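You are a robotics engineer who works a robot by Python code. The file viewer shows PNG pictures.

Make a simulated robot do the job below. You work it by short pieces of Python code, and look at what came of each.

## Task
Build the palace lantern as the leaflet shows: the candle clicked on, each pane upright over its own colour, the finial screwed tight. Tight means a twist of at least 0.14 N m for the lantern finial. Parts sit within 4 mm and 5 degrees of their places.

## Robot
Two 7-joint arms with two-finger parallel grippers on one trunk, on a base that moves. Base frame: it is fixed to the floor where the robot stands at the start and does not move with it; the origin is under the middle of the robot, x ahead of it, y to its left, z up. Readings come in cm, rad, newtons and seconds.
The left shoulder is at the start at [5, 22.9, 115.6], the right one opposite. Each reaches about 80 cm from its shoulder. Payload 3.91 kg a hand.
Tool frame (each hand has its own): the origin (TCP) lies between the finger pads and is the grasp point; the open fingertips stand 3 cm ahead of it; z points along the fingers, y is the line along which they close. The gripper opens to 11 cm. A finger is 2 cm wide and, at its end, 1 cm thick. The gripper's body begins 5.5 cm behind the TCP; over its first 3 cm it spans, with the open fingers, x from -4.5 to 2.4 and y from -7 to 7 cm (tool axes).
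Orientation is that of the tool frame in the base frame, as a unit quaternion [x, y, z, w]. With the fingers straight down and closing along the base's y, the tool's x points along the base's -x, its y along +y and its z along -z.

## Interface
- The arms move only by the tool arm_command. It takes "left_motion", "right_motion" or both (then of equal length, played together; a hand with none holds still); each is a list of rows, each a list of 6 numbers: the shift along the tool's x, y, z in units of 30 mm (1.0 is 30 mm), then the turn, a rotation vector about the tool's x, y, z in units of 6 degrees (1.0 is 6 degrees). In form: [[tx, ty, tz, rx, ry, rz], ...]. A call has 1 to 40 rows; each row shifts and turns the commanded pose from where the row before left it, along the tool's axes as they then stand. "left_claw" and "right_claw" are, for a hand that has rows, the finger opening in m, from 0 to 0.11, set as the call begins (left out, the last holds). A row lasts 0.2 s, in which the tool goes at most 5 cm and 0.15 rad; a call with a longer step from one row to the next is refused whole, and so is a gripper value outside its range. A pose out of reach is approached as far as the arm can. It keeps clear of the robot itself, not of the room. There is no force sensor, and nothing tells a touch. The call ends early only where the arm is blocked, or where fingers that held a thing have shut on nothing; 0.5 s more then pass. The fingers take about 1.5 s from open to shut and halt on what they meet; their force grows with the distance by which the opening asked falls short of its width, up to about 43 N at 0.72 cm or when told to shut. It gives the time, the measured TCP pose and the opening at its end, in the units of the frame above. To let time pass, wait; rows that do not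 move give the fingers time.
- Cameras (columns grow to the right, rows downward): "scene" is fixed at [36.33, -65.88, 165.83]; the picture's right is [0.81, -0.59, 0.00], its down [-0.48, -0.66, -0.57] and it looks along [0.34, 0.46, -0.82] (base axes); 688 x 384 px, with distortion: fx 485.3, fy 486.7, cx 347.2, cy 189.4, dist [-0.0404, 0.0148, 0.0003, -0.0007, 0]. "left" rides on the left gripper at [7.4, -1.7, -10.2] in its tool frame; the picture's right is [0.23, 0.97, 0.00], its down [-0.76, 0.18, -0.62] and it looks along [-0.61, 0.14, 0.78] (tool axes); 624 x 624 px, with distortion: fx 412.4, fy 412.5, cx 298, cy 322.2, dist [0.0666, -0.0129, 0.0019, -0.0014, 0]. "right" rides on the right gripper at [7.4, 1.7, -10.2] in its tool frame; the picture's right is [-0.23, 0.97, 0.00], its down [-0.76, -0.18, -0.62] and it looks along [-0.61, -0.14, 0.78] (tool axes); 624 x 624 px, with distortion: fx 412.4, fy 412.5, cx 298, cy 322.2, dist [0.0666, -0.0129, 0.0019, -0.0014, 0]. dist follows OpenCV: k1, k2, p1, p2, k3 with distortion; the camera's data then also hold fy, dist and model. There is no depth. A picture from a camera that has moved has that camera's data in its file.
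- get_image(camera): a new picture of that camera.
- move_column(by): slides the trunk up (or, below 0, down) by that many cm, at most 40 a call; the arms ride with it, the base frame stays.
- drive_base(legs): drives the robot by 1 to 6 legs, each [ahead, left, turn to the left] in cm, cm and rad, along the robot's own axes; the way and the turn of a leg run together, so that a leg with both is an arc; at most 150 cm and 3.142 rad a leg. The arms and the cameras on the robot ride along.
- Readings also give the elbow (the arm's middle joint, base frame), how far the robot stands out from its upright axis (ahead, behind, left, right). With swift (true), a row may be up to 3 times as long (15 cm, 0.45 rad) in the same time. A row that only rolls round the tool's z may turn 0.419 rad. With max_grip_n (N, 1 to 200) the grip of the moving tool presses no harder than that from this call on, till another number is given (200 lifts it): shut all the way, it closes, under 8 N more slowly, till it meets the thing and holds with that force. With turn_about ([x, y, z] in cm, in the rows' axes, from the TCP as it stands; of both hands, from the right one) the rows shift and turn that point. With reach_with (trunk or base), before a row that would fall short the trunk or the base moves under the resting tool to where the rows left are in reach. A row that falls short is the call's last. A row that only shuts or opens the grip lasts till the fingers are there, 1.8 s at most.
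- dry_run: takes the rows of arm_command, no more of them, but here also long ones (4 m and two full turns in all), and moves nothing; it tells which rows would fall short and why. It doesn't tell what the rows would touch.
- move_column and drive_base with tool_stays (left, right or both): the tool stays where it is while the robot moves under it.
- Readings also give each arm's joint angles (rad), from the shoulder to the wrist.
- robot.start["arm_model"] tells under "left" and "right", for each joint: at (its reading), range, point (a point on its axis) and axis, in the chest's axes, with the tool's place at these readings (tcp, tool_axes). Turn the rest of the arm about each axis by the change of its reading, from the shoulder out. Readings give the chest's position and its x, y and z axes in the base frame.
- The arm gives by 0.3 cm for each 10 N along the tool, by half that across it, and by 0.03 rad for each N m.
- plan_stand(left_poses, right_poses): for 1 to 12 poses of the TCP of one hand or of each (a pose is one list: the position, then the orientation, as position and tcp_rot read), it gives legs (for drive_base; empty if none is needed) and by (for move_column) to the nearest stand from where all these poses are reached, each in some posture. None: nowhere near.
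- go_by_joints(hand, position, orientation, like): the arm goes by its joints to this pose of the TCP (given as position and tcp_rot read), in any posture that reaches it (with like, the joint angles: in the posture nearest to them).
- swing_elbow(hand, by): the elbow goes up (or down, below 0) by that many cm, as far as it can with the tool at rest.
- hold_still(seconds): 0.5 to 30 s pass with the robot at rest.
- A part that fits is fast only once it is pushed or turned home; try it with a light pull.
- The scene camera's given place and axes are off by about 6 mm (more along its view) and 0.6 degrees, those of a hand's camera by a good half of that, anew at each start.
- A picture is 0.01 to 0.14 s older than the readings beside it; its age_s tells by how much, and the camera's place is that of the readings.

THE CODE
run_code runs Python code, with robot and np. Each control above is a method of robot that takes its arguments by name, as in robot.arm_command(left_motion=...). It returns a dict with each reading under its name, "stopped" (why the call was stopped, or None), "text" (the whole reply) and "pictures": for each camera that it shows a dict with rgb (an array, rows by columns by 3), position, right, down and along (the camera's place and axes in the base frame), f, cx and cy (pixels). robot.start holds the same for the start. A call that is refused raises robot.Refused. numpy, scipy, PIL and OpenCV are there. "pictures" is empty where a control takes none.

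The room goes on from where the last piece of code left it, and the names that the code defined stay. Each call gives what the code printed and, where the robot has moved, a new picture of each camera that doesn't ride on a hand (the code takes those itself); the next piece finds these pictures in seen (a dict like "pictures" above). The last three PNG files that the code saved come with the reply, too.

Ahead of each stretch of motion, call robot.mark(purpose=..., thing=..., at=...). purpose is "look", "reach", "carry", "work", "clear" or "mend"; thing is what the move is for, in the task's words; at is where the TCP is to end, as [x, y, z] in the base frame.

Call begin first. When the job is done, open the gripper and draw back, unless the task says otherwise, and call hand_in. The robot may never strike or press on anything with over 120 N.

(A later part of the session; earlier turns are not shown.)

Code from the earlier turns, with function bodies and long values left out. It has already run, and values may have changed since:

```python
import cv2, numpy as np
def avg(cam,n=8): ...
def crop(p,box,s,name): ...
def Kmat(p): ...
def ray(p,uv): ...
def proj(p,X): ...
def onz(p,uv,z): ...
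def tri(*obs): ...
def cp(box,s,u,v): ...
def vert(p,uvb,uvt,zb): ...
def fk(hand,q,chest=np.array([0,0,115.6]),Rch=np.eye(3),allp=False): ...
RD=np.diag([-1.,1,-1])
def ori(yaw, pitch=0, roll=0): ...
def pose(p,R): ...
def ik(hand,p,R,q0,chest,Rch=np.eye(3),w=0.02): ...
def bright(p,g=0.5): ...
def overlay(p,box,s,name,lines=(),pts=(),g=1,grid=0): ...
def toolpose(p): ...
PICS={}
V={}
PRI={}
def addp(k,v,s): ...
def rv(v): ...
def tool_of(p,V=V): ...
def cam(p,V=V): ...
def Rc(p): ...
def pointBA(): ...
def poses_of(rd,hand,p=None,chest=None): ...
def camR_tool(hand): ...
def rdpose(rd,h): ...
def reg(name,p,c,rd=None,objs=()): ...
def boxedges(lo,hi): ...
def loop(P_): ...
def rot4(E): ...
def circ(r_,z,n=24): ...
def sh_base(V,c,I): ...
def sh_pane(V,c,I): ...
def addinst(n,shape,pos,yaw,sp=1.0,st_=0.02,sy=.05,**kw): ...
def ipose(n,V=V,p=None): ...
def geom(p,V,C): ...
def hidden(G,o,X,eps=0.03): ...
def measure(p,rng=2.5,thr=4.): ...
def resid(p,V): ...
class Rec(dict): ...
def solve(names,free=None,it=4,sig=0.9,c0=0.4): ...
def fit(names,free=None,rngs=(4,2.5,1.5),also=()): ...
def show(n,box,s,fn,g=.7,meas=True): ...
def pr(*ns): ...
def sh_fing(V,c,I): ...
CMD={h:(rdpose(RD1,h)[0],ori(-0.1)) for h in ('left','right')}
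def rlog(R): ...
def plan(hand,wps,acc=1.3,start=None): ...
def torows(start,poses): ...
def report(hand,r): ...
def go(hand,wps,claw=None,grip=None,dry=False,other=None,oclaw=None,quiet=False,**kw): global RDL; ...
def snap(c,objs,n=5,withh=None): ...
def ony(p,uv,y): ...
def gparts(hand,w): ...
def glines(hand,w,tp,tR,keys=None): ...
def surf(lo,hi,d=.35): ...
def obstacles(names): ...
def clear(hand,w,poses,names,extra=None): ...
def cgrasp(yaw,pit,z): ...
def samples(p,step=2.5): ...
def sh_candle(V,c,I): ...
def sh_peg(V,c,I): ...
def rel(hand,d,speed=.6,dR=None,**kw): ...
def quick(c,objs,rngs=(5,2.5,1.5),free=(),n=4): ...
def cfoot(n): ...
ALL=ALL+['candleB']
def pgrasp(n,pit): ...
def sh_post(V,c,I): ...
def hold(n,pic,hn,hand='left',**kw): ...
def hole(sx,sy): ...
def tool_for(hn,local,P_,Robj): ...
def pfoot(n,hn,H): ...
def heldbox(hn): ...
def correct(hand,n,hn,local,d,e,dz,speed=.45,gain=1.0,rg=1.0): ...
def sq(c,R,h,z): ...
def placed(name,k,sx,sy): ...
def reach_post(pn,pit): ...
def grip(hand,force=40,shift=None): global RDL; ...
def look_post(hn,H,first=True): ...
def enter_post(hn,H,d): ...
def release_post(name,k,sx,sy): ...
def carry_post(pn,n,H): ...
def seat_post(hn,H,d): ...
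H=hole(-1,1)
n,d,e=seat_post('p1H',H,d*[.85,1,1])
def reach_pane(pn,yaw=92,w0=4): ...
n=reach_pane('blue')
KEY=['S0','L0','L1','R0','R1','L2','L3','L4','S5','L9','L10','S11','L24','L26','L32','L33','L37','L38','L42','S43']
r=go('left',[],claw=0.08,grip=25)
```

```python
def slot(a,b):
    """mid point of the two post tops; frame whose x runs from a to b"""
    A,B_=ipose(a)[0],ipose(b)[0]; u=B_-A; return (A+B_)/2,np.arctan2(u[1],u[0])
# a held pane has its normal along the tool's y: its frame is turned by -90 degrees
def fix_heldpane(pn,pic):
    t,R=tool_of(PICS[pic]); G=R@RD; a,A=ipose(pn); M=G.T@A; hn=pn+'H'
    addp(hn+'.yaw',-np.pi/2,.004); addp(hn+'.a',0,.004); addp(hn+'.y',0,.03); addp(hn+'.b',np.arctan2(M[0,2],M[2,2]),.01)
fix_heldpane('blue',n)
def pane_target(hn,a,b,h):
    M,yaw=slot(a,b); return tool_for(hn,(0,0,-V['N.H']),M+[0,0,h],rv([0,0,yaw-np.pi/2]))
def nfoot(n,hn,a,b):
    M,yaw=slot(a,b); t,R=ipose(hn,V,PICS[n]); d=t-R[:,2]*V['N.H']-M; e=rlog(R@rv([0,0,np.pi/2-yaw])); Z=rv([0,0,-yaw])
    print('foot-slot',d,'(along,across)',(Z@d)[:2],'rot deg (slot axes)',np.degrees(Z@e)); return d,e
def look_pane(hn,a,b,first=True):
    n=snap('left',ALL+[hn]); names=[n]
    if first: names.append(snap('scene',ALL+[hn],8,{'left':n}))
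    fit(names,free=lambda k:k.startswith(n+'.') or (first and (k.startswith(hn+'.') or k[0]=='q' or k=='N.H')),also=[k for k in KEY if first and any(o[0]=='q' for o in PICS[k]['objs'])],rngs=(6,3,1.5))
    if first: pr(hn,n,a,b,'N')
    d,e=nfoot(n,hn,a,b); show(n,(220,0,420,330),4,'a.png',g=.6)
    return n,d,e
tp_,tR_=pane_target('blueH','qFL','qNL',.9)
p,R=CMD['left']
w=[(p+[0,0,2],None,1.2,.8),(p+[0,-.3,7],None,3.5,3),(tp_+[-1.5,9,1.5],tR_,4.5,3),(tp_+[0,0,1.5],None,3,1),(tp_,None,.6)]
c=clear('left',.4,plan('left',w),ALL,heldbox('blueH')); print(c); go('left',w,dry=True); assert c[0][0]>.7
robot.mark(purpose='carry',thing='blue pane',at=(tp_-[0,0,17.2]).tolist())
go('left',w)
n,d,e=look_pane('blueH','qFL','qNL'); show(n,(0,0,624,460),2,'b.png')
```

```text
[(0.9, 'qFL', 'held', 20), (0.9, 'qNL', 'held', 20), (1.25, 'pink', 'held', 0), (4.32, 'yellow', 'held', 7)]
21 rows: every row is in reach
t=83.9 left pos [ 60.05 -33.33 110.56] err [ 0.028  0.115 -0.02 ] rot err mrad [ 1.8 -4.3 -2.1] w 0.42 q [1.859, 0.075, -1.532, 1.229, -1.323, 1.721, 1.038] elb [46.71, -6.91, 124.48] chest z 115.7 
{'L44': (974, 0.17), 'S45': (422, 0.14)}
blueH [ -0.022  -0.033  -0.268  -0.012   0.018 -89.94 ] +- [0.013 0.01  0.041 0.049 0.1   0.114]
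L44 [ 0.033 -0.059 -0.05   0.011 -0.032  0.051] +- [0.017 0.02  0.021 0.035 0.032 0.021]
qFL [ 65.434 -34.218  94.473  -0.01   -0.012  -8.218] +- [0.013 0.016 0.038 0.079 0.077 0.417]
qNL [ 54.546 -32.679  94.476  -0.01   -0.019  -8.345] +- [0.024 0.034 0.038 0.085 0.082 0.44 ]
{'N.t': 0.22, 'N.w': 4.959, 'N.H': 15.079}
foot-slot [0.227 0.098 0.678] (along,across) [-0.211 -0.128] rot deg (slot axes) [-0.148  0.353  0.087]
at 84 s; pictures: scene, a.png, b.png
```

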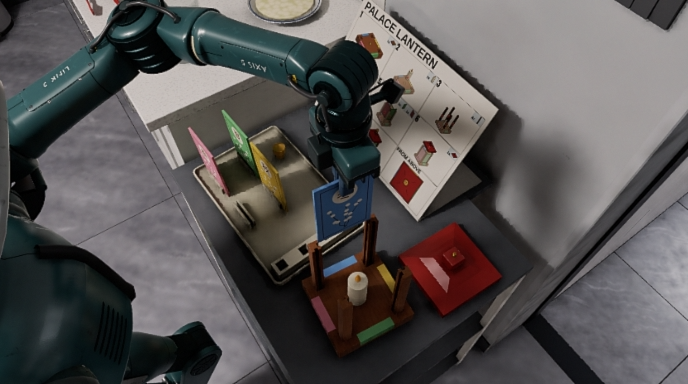

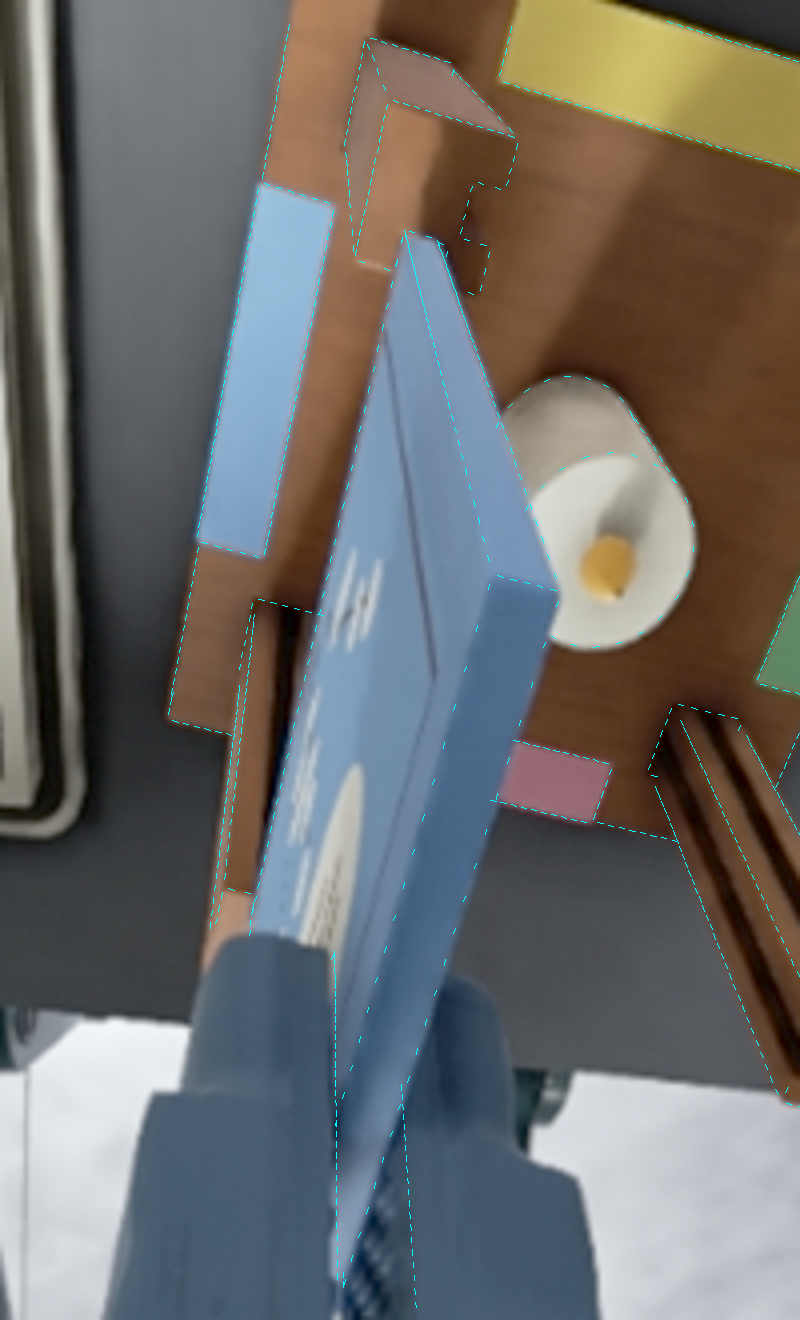

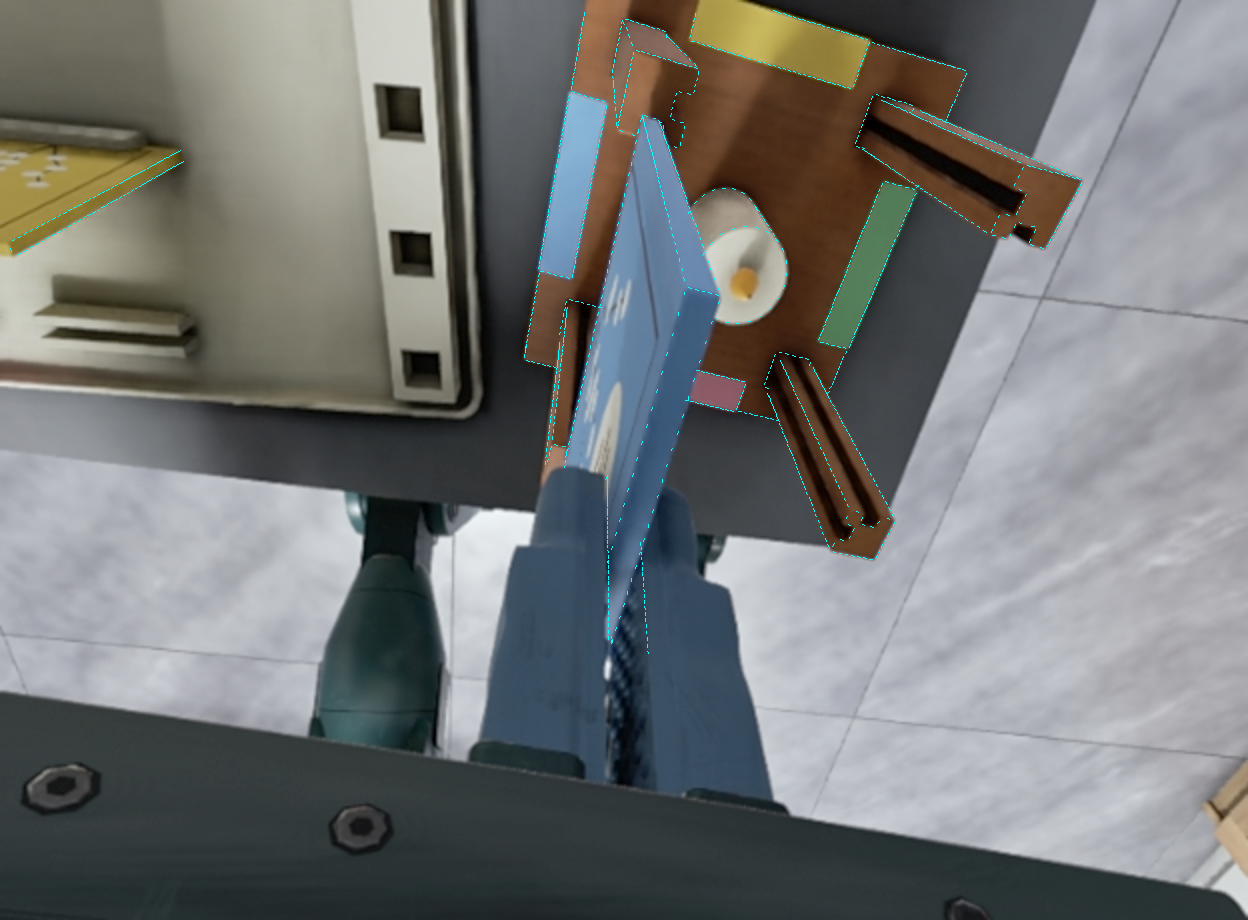

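```python
def align_pane(hn,a,b,n,d,e,h=.25,rg=.7):
    q,Q=correct('left',n,hn,(0,0,-15),d,e,h-d[2],rg=rg)
    go('left',[(q,Q,.3)])
    return look_pane(hn,a,b,False)
n,d,e=align_pane('blueH','qFL','qNL',n,d,e)
```

```text
t=84.6 left pos [ 59.96 -33.45 110.1 ] err [ 0.096  0.075 -0.052] rot err mrad [-4.5 -2.3  1.1] w 0.42 q [1.85, 0.082, -1.532, 1.243, -1.323, 1.712, 1.044] elb [46.89, -6.55, 124.16] chest z 115.7 
{'L46': (970, 0.18)}
foot-slot [-0.004 -0.036  0.252] (along,across) [-0.001  0.036] rot deg (slot axes) [0.266 0.095 0.057]
at 85 s; pictures: scene, a.png
```

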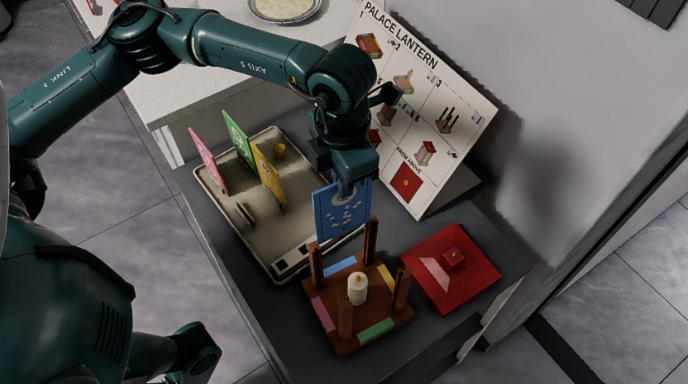

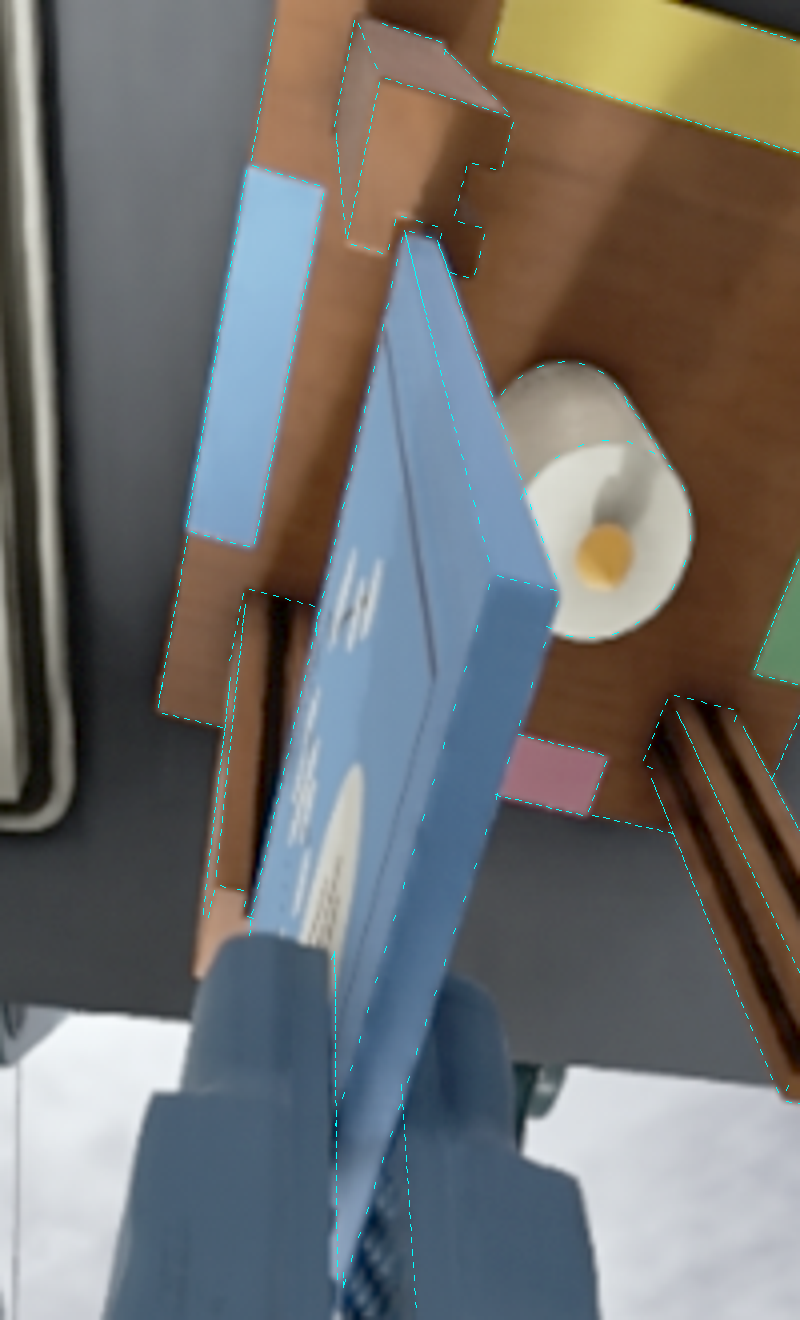

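```python
def inhand_shift(n,hn):
    old={k:V[k] for k in V if k.startswith(hn+'.')}
    fit([n],free=lambda k:k.startswith(hn+'.'),rngs=(5,2)); dd=np.array([V[k]-old[k] for k in old])*[1,1,1,57.3,57.3,57.3]; V.update(old); print('slip',dd); return dd
r=rel('left',(-d[0]*.5,-d[1]*.5,-d[2]-.4),.3)
n,d,e=look_pane('blueH','qFL','qNL',False); dd=inhand_shift(n,'blueH')
```

```text
t=85.5 left pos [ 59.74 -33.52 109.29] err [-0.126 -0.013 -0.21 ] rot err mrad [-4.7 -4.3  1.1] w 0.42 q [1.84, 0.089, -1.539, 1.26, -1.33, 1.698, 1.052] elb [47.43, -6.37, 123.7] chest z 115.7 
{'L47': (977, 0.19)}
foot-slot [-0.1   -0.038 -0.479] (along,across) [0.094 0.052] rot deg (slot axes) [0.27  0.176 0.066]
{'L47': (982, 0.19)}
slip [-0.012 -0.008  0.041  0.006 -0.016 -0.006]
at 86 s; pictures: scene, a.png
```

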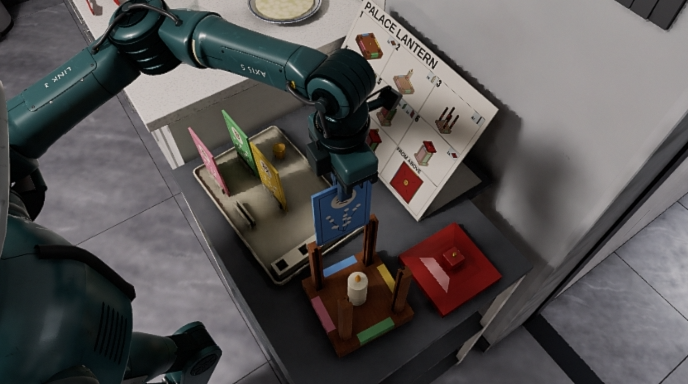

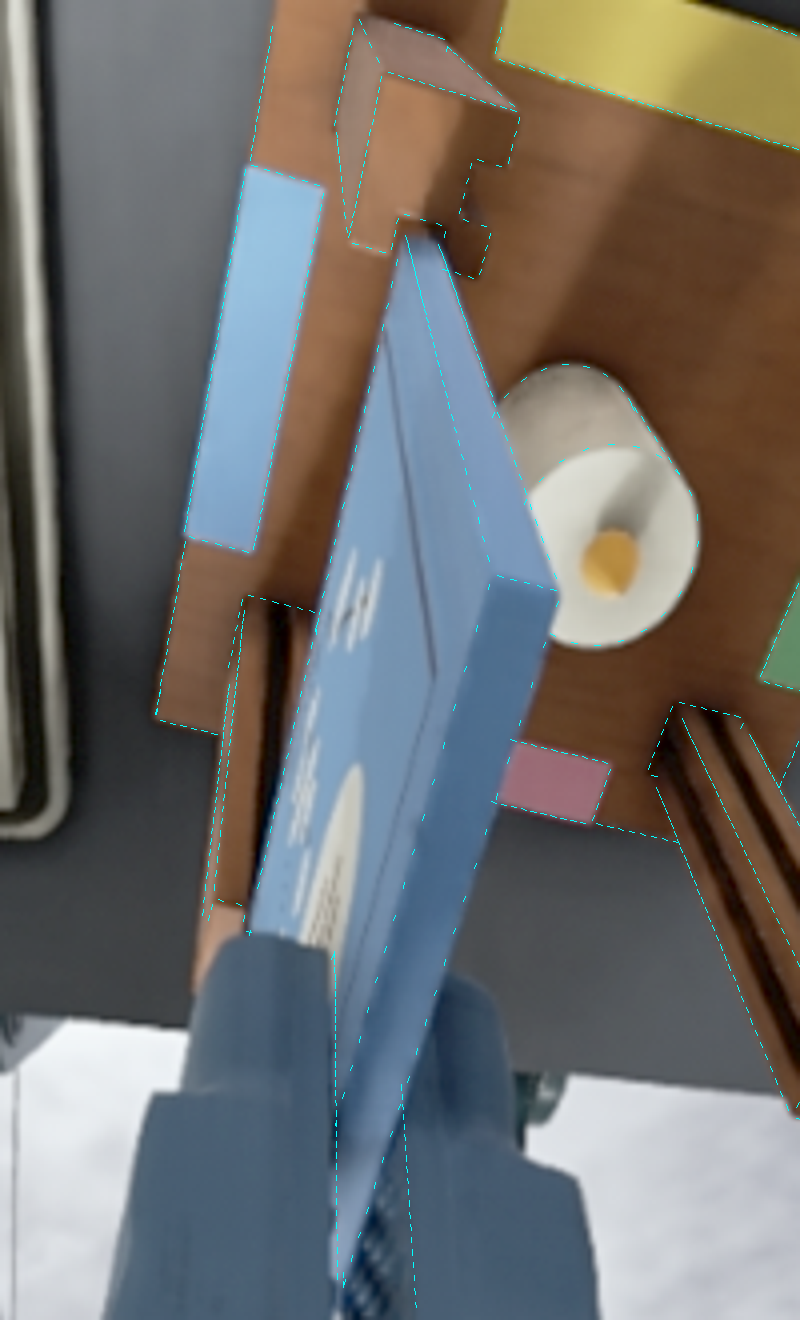

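```python
def slide_pane(hn,a,b,d,thing):
    p,R=CMD['left']; q=p+[-d[0]*.6,-d[1]*.6,-16.37-d[2]-.2]
    robot.mark(purpose='carry',thing=thing,at=(q+[0,0,.2]).tolist())
    go('left',[(np.r_[q[:2],p[2]-1.5],None,1,.5),(q+[0,0,1],None,2,.3),(q,None,.5)])
    return look_pane(hn,a,b,False)
n,d,e=slide_pane('blueH','qFL','qNL',d,'blue pane'); dd=inhand_shift(n,'blueH'); show(n,(0,0,624,460),2,'a.png')
```

```text
t=88.3 left pos [ 59.96 -33.47  93.42] err [0.034 0.014 0.011] rot err mrad [-4.7 -4.3  1.1] w 0.42 q [1.59, 0.103, -1.702, 1.339, -1.522, 1.445, 1.091] elb [48.28, -5.77, 115.68] chest z 115.7 
{'L48': (1048, 0.26)}
foot-slot [  0.007  -0.1   -16.457] (along,across) [-0.021  0.098] rot deg (slot axes) [0.267 0.125 0.056]
{'L48': (1089, 0.27)}
slip [ 0.057  0.001  0.055 -0.071 -0.039 -0.087]
at 88 s; pictures: scene, a.png
```

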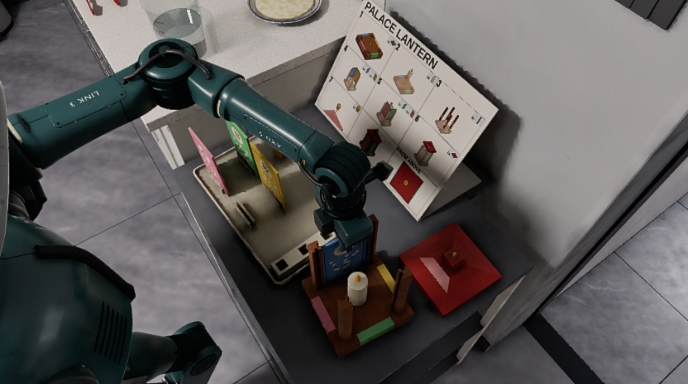

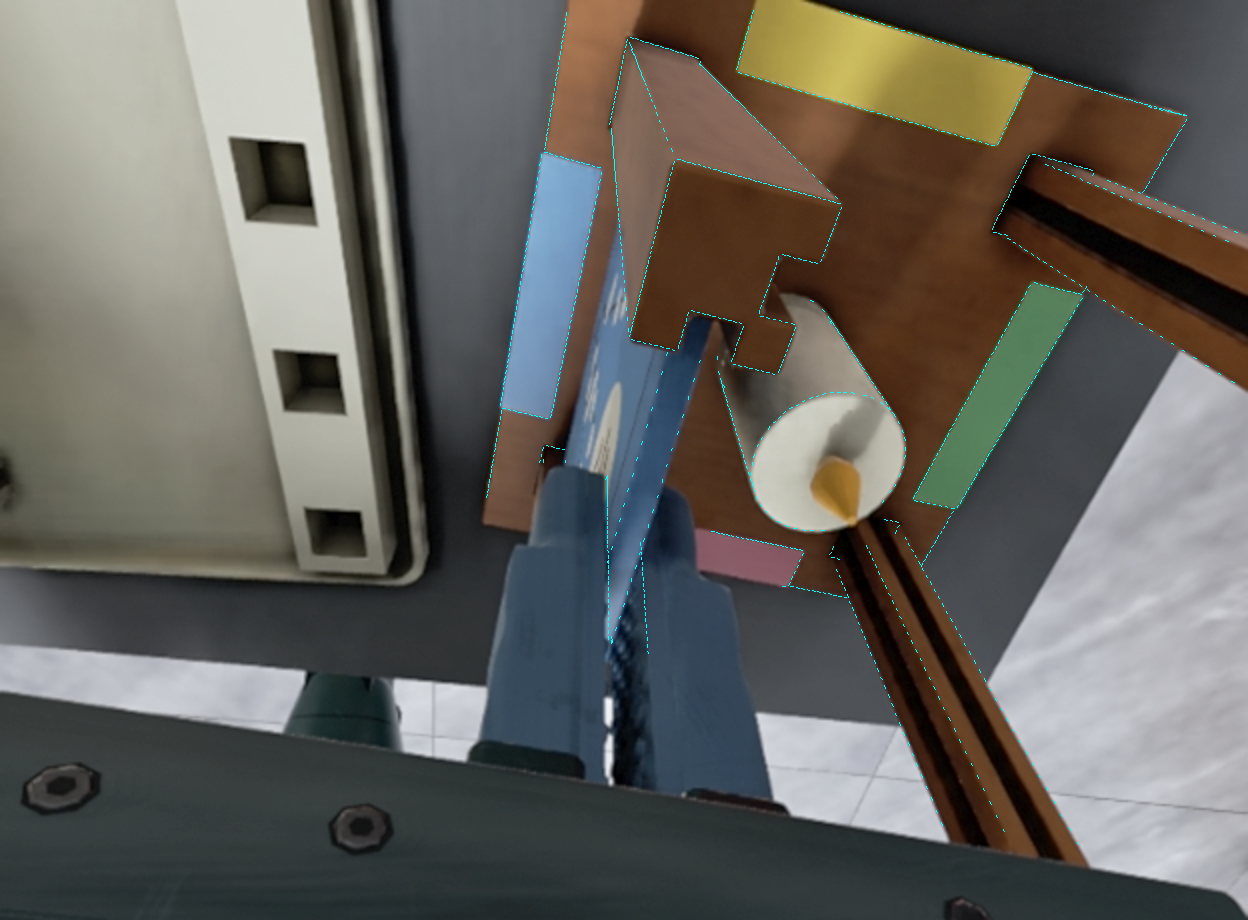

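```python
addp('N.H',15.0,0)
def release_pane(pn,a,b):
    M,yaw=slot(a,b); addinst('s_'+pn,sh_pane,np.r_[M[:2],V['base.z']+15],np.degrees(yaw)-90,sp=.06,st_=.004,sy=.008); ALL.append('s_'+pn)
    robot.mark(purpose='clear',thing=pn+' pane',at=(CMD['left'][0]+[0,0,7]).tolist())
    go('left',[],claw=3.5)
release_pane('blue','qFL','qNL'); KEY+=['L44','L46']
n=reach_pane('yellow',w0=3.5)
```

```text
t=89.1 left pos [ 60.04 -33.61  93.17] err [ 0.114 -0.126 -0.239] rot err mrad [ 1.7  1.3 -0.9] w 3.53 q [1.587, 0.098, -1.703, 1.33, -1.52, 1.449, 1.087] elb [48.46, -6.26, 115.63] chest z 115.7 
[(1.18, 'yellow', 'f10', 15), (1.48, 's_blue', 'f-10', 0), (3.42, 'candleB', 'f10', 0), (3.48, 'qNL', 'f10', 4)]
t=93.1 left pos [58.75 -8.37 90.42] err [-0.066  0.145 -0.281] rot err mrad [ 3.2 -1.6  4.7] w 3.53 q [1.536, 0.833, -1.719, 1.777, -1.651, 1.395, -0.578] elb [39.47, 14.21, 114.41] chest z 115.69 
{'L49': (316, 0.25), 'S50': (325, 0.15)}
L49 [-0.08  -0.014 -0.011 -0.016  0.035  0.012] +- [0.012 0.02  0.036 0.053 0.051 0.051]
yellow [58.517 -8.517 90.422  0.094 -2.466  1.927] +- [0.012 0.018 0.025 0.05  0.076 0.082]
pane in tool [-0.108  0.152  0.015]
at 93 s; pictures: scene, a.png, b.png
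```

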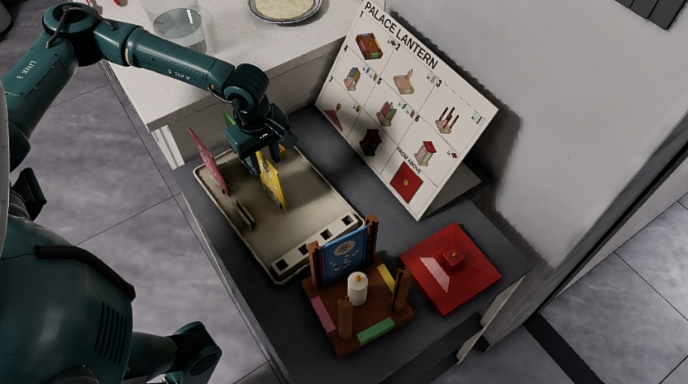

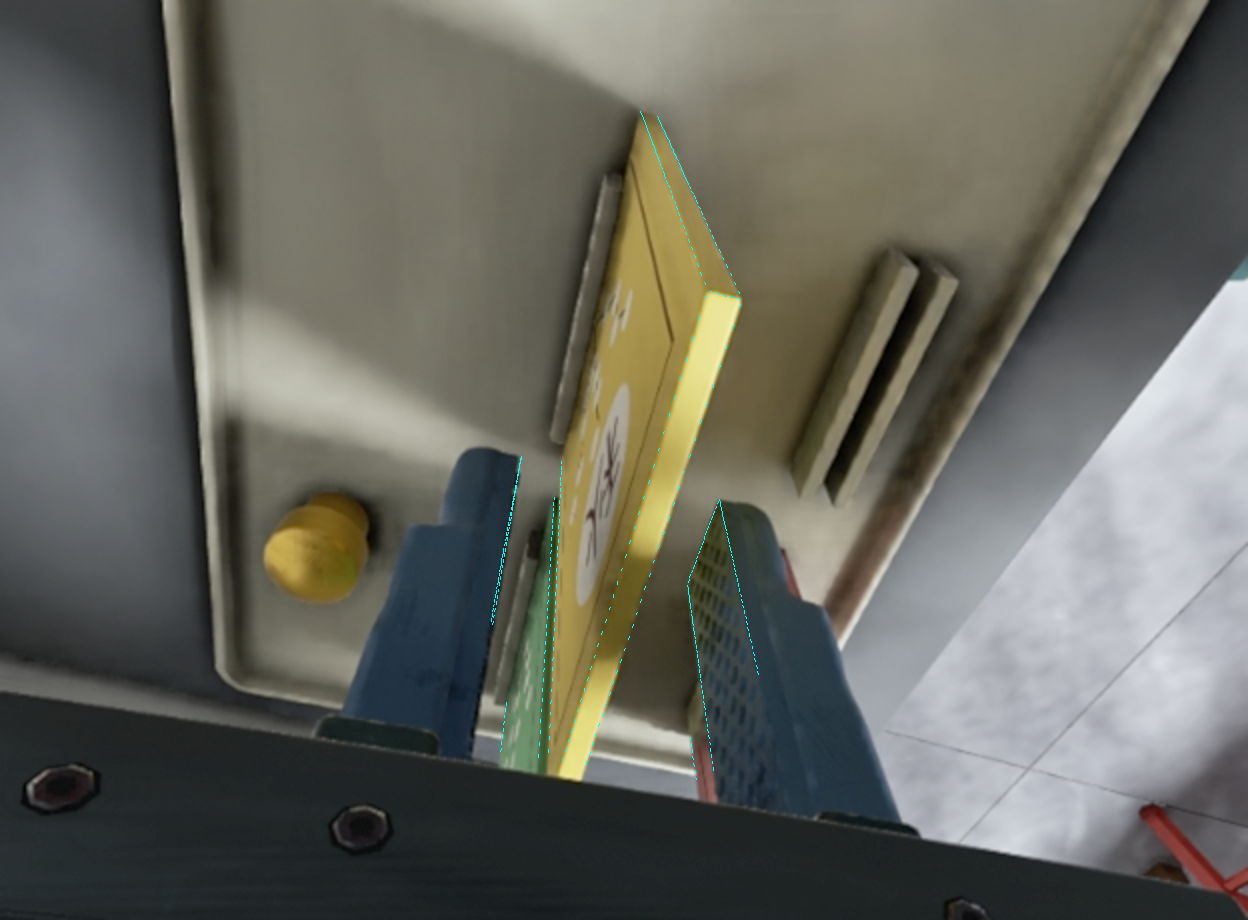

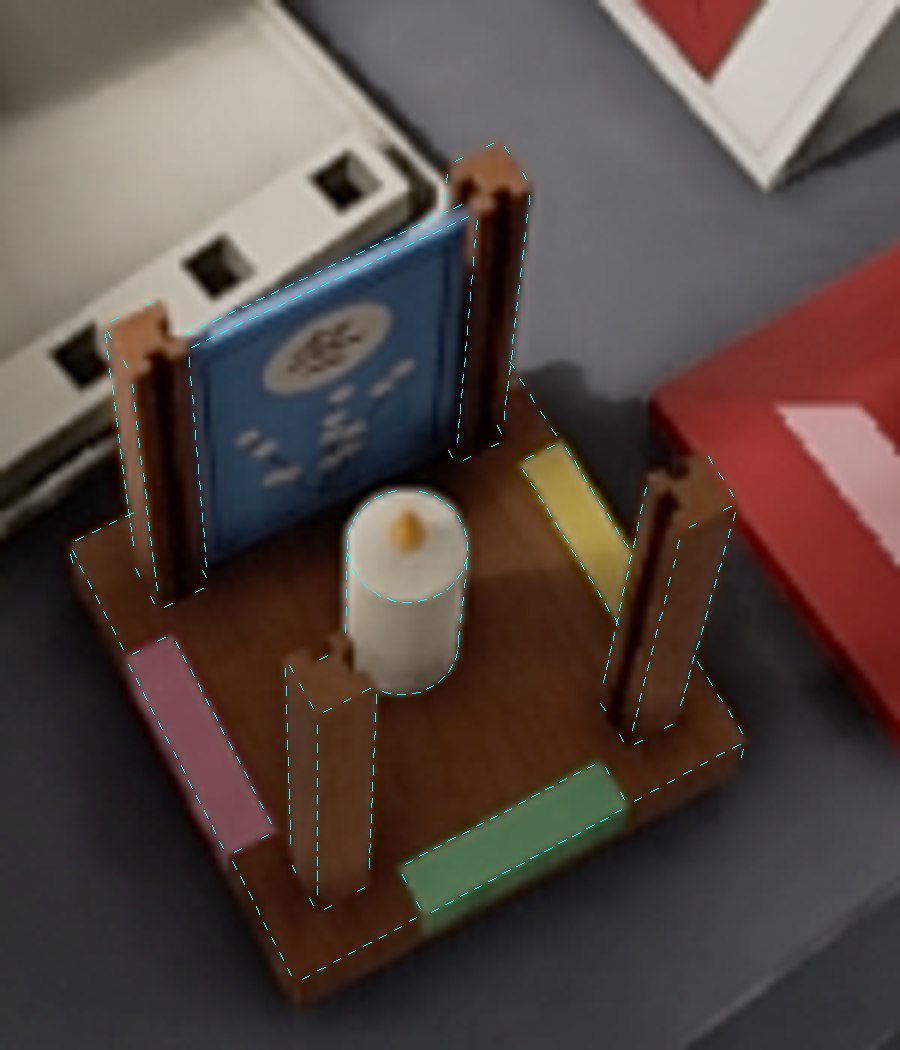

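```python
def carry_pane(pn,n,a,b,via):
    hn=pn+'H'; hold(pn,n,hn,foot=True); fix_heldpane(pn,n); ALL.remove(pn)
    r=go('left',[],claw=0.08,grip=25); assert .25<r['left_gripper_width']<.55
    tp_,tR_=pane_target(hn,a,b,.85)
    p,R=CMD['left']
    w=[(p+[0,0,2],None,1.2,.8),(p+[0,-.3,7],None,3.5,3),(tp_+via,tR_,4.5,3),(tp_+[0,0,1.5],None,3,1),(tp_,None,.6)]
    c=clear('left',.4,plan('left',w),ALL,heldbox(hn)); print(c); assert c[0][0]>.7
    txt=robot.dry_run(left_motion=torows(CMD['left'],plan('left',w)))['text']; print(txt); assert txt.startswith('every row')
    robot.mark(purpose='carry',thing=pn+' pane',at=(tp_-[0,0,17.2]).tolist())
    go('left',w)
    n,d,e=look_pane(hn,a,b); show(n,(0,0,624,460),2,'b.png'); return n,d,e
n,d,e=carry_pane('yellow',n,'qFR','qFL',[-1.5,14,1.5])
```

```text
t=94.7 left pos [58.75 -8.36 90.4 ] err [-0.066  0.155 -0.301] rot err mrad [ 4.7 -5.8  1.9] w 0.41 q [1.536, 0.834, -1.719, 1.778, -1.655, 1.393, -0.578] elb [39.2, 14.62, 114.61] chest z 115.69 
[(0.85, 'qFL', 'held', 17), (0.85, 'qFR', 'held', 17), (1.51, 'green', 'held', 0), (2.27, 's_blue', 'held', 17)]
every row is in reach
t=98.7 left pos [ 64.87 -39.58 110.1 ] err [ 0.238  0.008 -0.207] rot err mrad [ 3.7 -3.   4.5] w 0.41 q [1.841, -0.272, -1.546, 0.625, -1.381, 1.754, -0.794] elb [45.53, -17.28, 123.47] chest z 115.54 
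{'L51': (891, 0.19), 'S52': (389, 0.16)}
yellowH [ -0.091  -0.004  -0.013  -0.148   0.266 -89.968] +- [0.014 0.01  0.037 0.042 0.092 0.109]
L51 [-0.042 -0.049  0.017 -0.105  0.019  0.012] +- [0.015 0.016 0.02  0.031 0.029 0.036]
qFR [ 63.798 -45.191  94.458   0.012  -0.057  -7.856] +- [0.006 0.008 0.019 0.053 0.042 0.229]
qFL [ 65.437 -34.218  94.469  -0.008  -0.007  -8.293] +- [0.008 0.01  0.036 0.076 0.071 0.383]
{'N.t': 0.22, 'N.w': 4.959, 'N.H': 15.0}
foot-slot [ 0.264 -0.044  0.64 ] (along,across) [-0.005 -0.268] rot deg (slot axes) [-0.26   0.098  0.479]
at 99 s; pictures: scene, a.png, b.png
```

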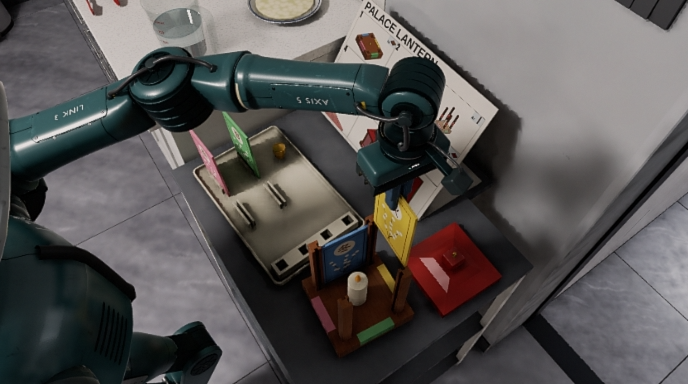

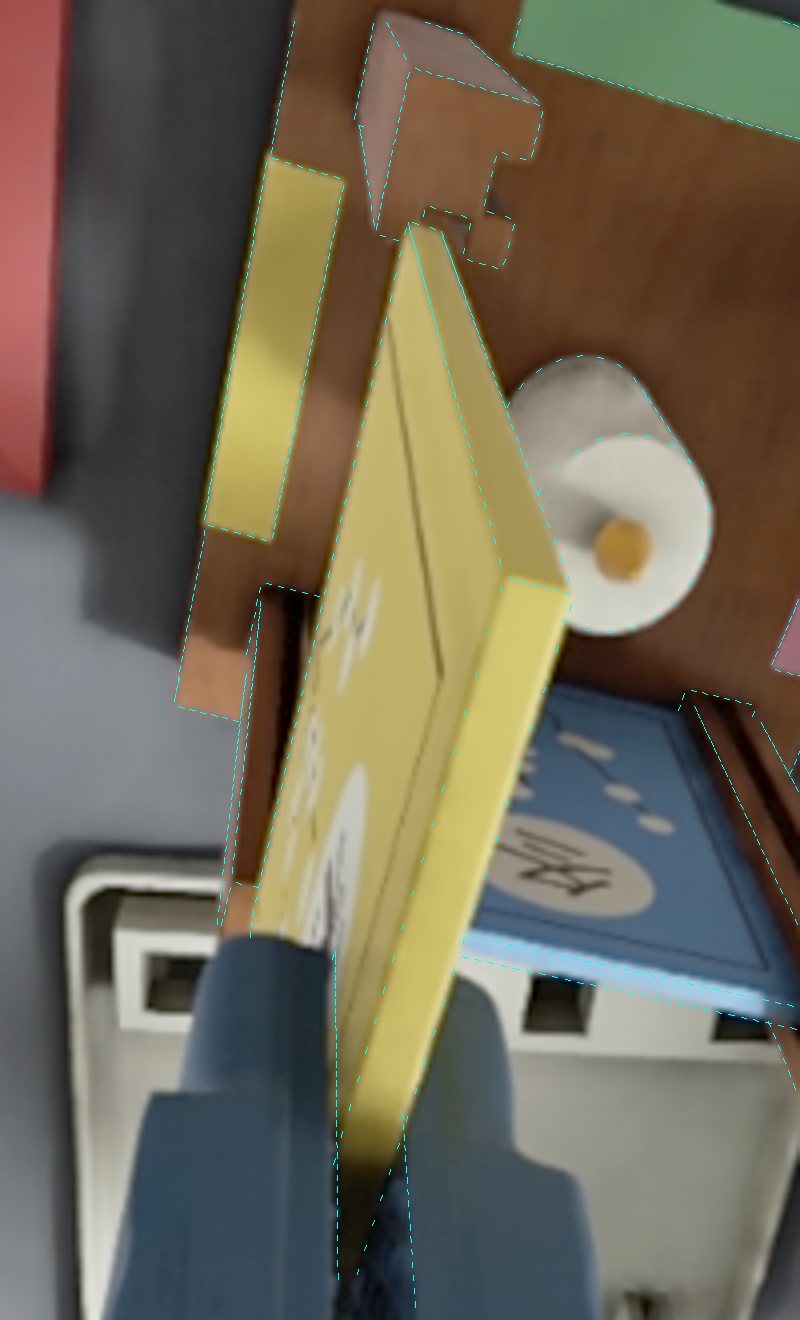

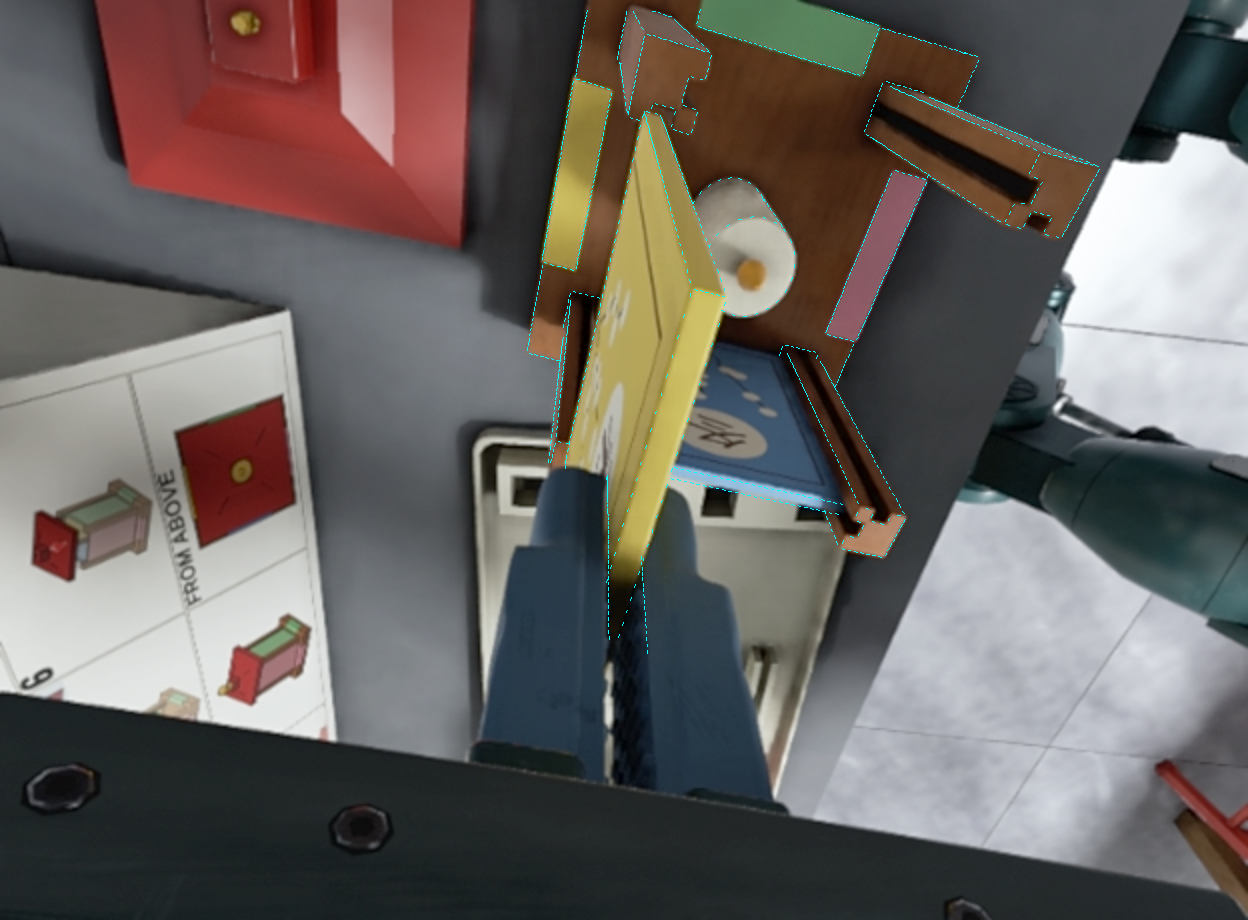

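```python
KEY.append(n)
def enter_pane(hn,a,b,d):
    rel('left',(-d[0]*.6,-d[1]*.6,-d[2]-.4),.3)
    n,d,e=look_pane(hn,a,b,False); dd=inhand_shift(n,hn); return n,d,e
n,d,e=align_pane('yellowH','qFR','qFL',n,d,e)
if np.abs(d[:2]).max()<.075: n,d,e=enter_pane('yellowH','qFR','qFL',d)
```

```text
t=99.3 left pos [ 64.45 -39.5  109.9 ] err [ 0.037  0.068 -0.018] rot err mrad [-2.1 -4.2  0.4] w 0.41 q [1.836, -0.25, -1.546, 0.679, -1.381, 1.745, -0.771] elb [45.39, -16.78, 122.93] chest z 115.54 
{'L53': (877, 0.22)}
foot-slot [-0.077  0.072  0.368] (along,across) [0.059 0.087] rot deg (slot axes) [-0.272  0.094  0.018]
at 99 s; pictures: scene, a.png
```

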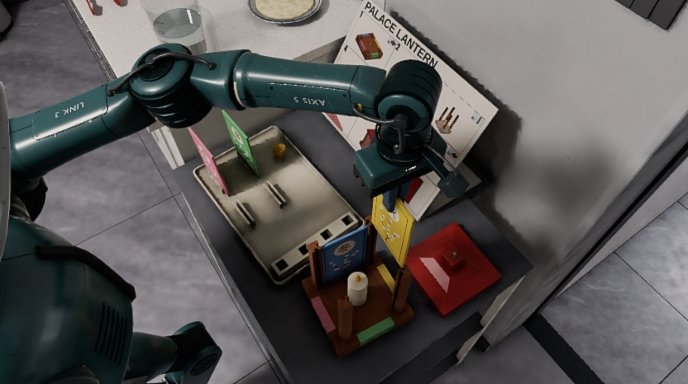

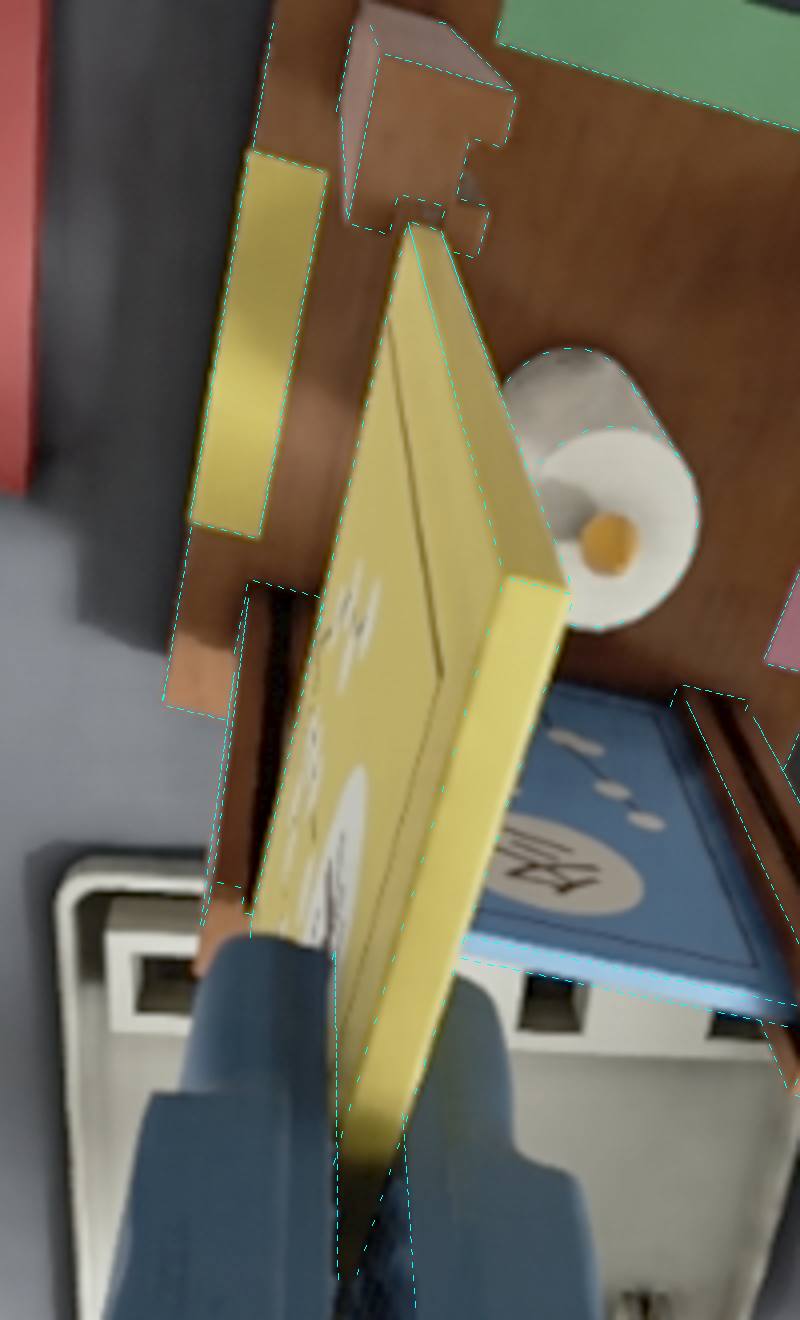

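```python
n,d,e=enter_pane('yellowH','qFR','qFL',d)
if d[2]<-.25:
    n,d,e=slide_pane('yellowH','qFR','qFL',d,'yellow pane'); dd=inhand_shift(n,'yellowH'); show(n,(0,0,624,460),2,'a.png')
```

```text
t=100.3 left pos [ 64.49 -39.7  108.99] err [ 0.03  -0.089 -0.159] rot err mrad [-2.1 -4.2  0.4] w 0.41 q [1.82, -0.248, -1.553, 0.688, -1.386, 1.73, -0.766] elb [45.83, -16.65, 122.77] chest z 115.54 
{'L54': (912, 0.2)}
foot-slot [-0.039 -0.086 -0.542] (along,across) [-0.091  0.025] rot deg (slot axes) [-0.251  0.135 -0.014]
{'L54': (919, 0.21)}
slip [-0.014 -0.003  0.021  0.005 -0.021  0.02 ]
t=103.2 left pos [ 64.66 -39.47  93.11] err [ 0.177  0.09  -0.012] rot err mrad [-2.1 -4.2  0.4] w 0.41 q [1.555, -0.197, -1.688, 0.819, -1.508, 1.478, -0.705] elb [47.17, -15.15, 114.98] chest z 115.55 
{'L55': (964, 0.26)}
foot-slot [  0.022   0.054 -16.41 ] (along,across) [ 0.057 -0.013] rot deg (slot axes) [-0.317  0.179 -0.029]
{'L55': (1018, 0.26)}
slip [-0.017 -0.008  0.027  0.067 -0.163  0.007]
at 103 s; pictures: scene, a.png
```

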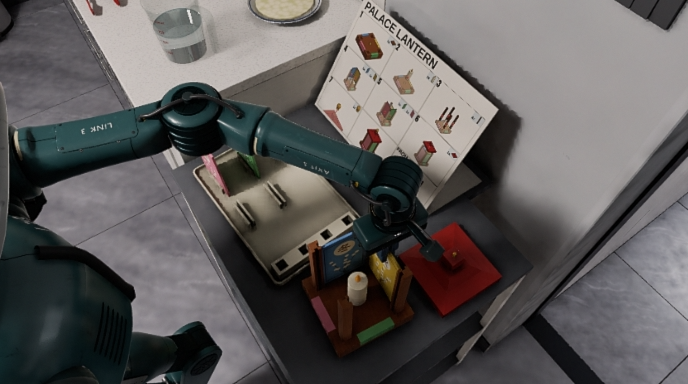

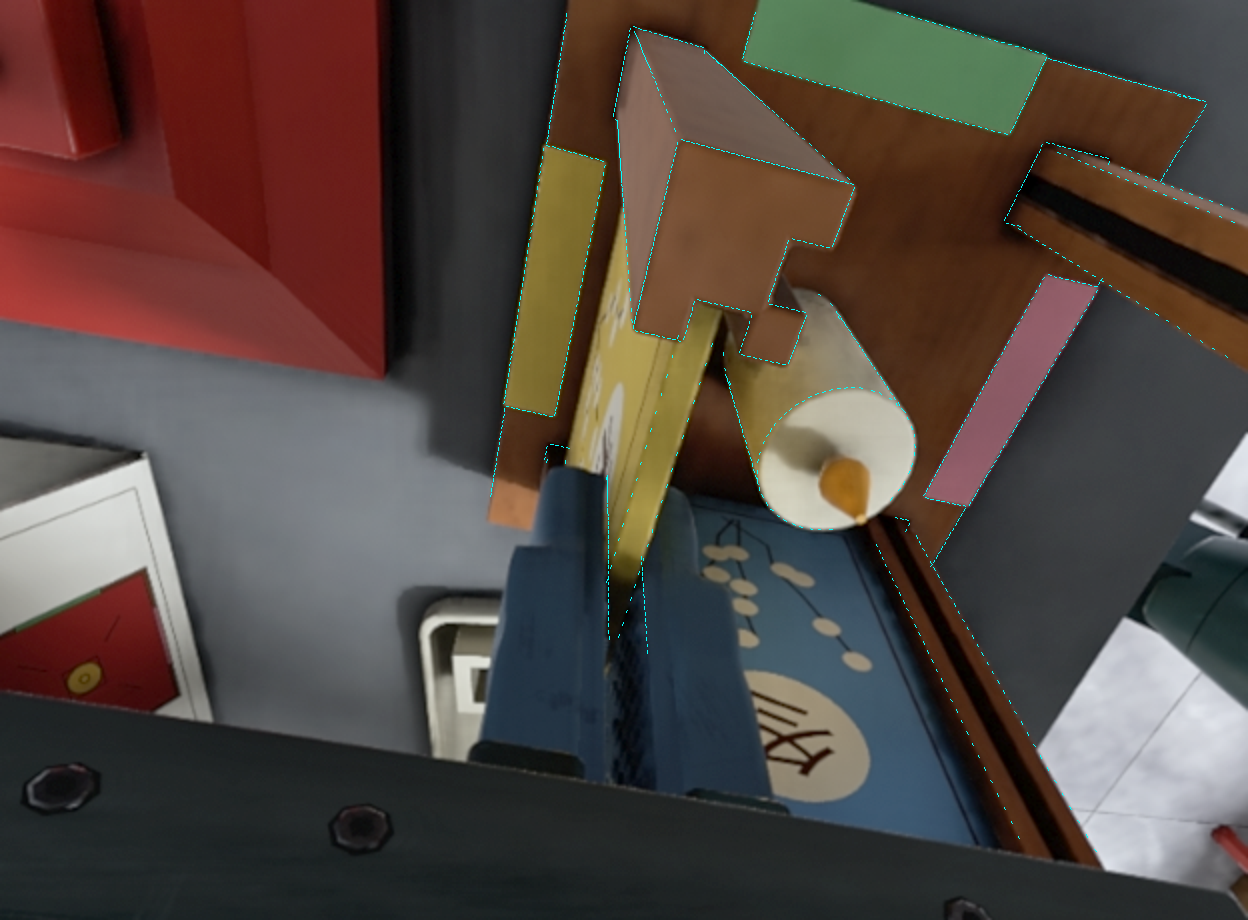

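```python
release_pane('yellow','qFR','qFL')
addp('green.b',np.radians(-2.35),.004); addp('green.yaw',np.radians(1.9),.004);addp('pink.b',np.radians(-2.35),.004); addp('pink.yaw',np.radians(1.9),.004)
fit(['L0','L1','S0','L42','L49'],free=lambda k:k.startswith(('green.','pink.')),rngs=(3,1.5)); pr('green','pink')
n=reach_pane('green',w0=3.5)
```

```text
t=103.9 left pos [ 64.6  -39.45  92.87] err [ 0.117  0.11  -0.252] rot err mrad [4.  1.  1.9] w 3.51 q [1.552, -0.206, -1.689, 0.803, -1.504, 1.484, -0.714] elb [47.19, -15.67, 114.65] chest z 115.54 
{'L0': (377, 0.18), 'L1': (1322, 0.16), 'S0': (466, 0.11), 'L42': (529, 0.27), 'L49': (314, 0.25)}
green [58.145  2.779 90.4    0.073 -2.343  1.893] +- [0.021 0.02  0.06  0.056 0.1   0.146]
pink [50.156  2.455 90.395  0.074 -2.324  1.94 ] +- [0.021 0.019 0.026 0.055 0.109 0.108]
[(1.2, 'green', 'f10', 15), (1.36, 's_yellow', 'f-10', 0), (2.75, 'qFL', 'f-10', 4), (3.08, 'candleB', 'f10', 0)]
t=108.0 left pos [58.53  2.8  90.35] err [ 0.092  0.001 -0.359] rot err mrad [-2.4 -1.7 -1. ] w 3.51 q [1.55, 1.082, -1.735, 1.731, -1.621, 1.372, -0.88] elb [33.72, 19.51, 115.05] chest z 115.58 
{'L56': (357, 0.25), 'S57': (284, 0.15)}
L56 [-0.044 -0.009 -0.004 -0.027  0.017 -0.006] +- [0.018 0.01  0.02  0.045 0.053 0.052]
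green [58.13   2.746 90.323  0.105 -2.422  1.893] +- [0.015 0.014 0.043 0.051 0.085 0.081]
pane in tool [-0.05   0.35  -0.036]
at 108 s; pictures: scene, a.png, b.png
```

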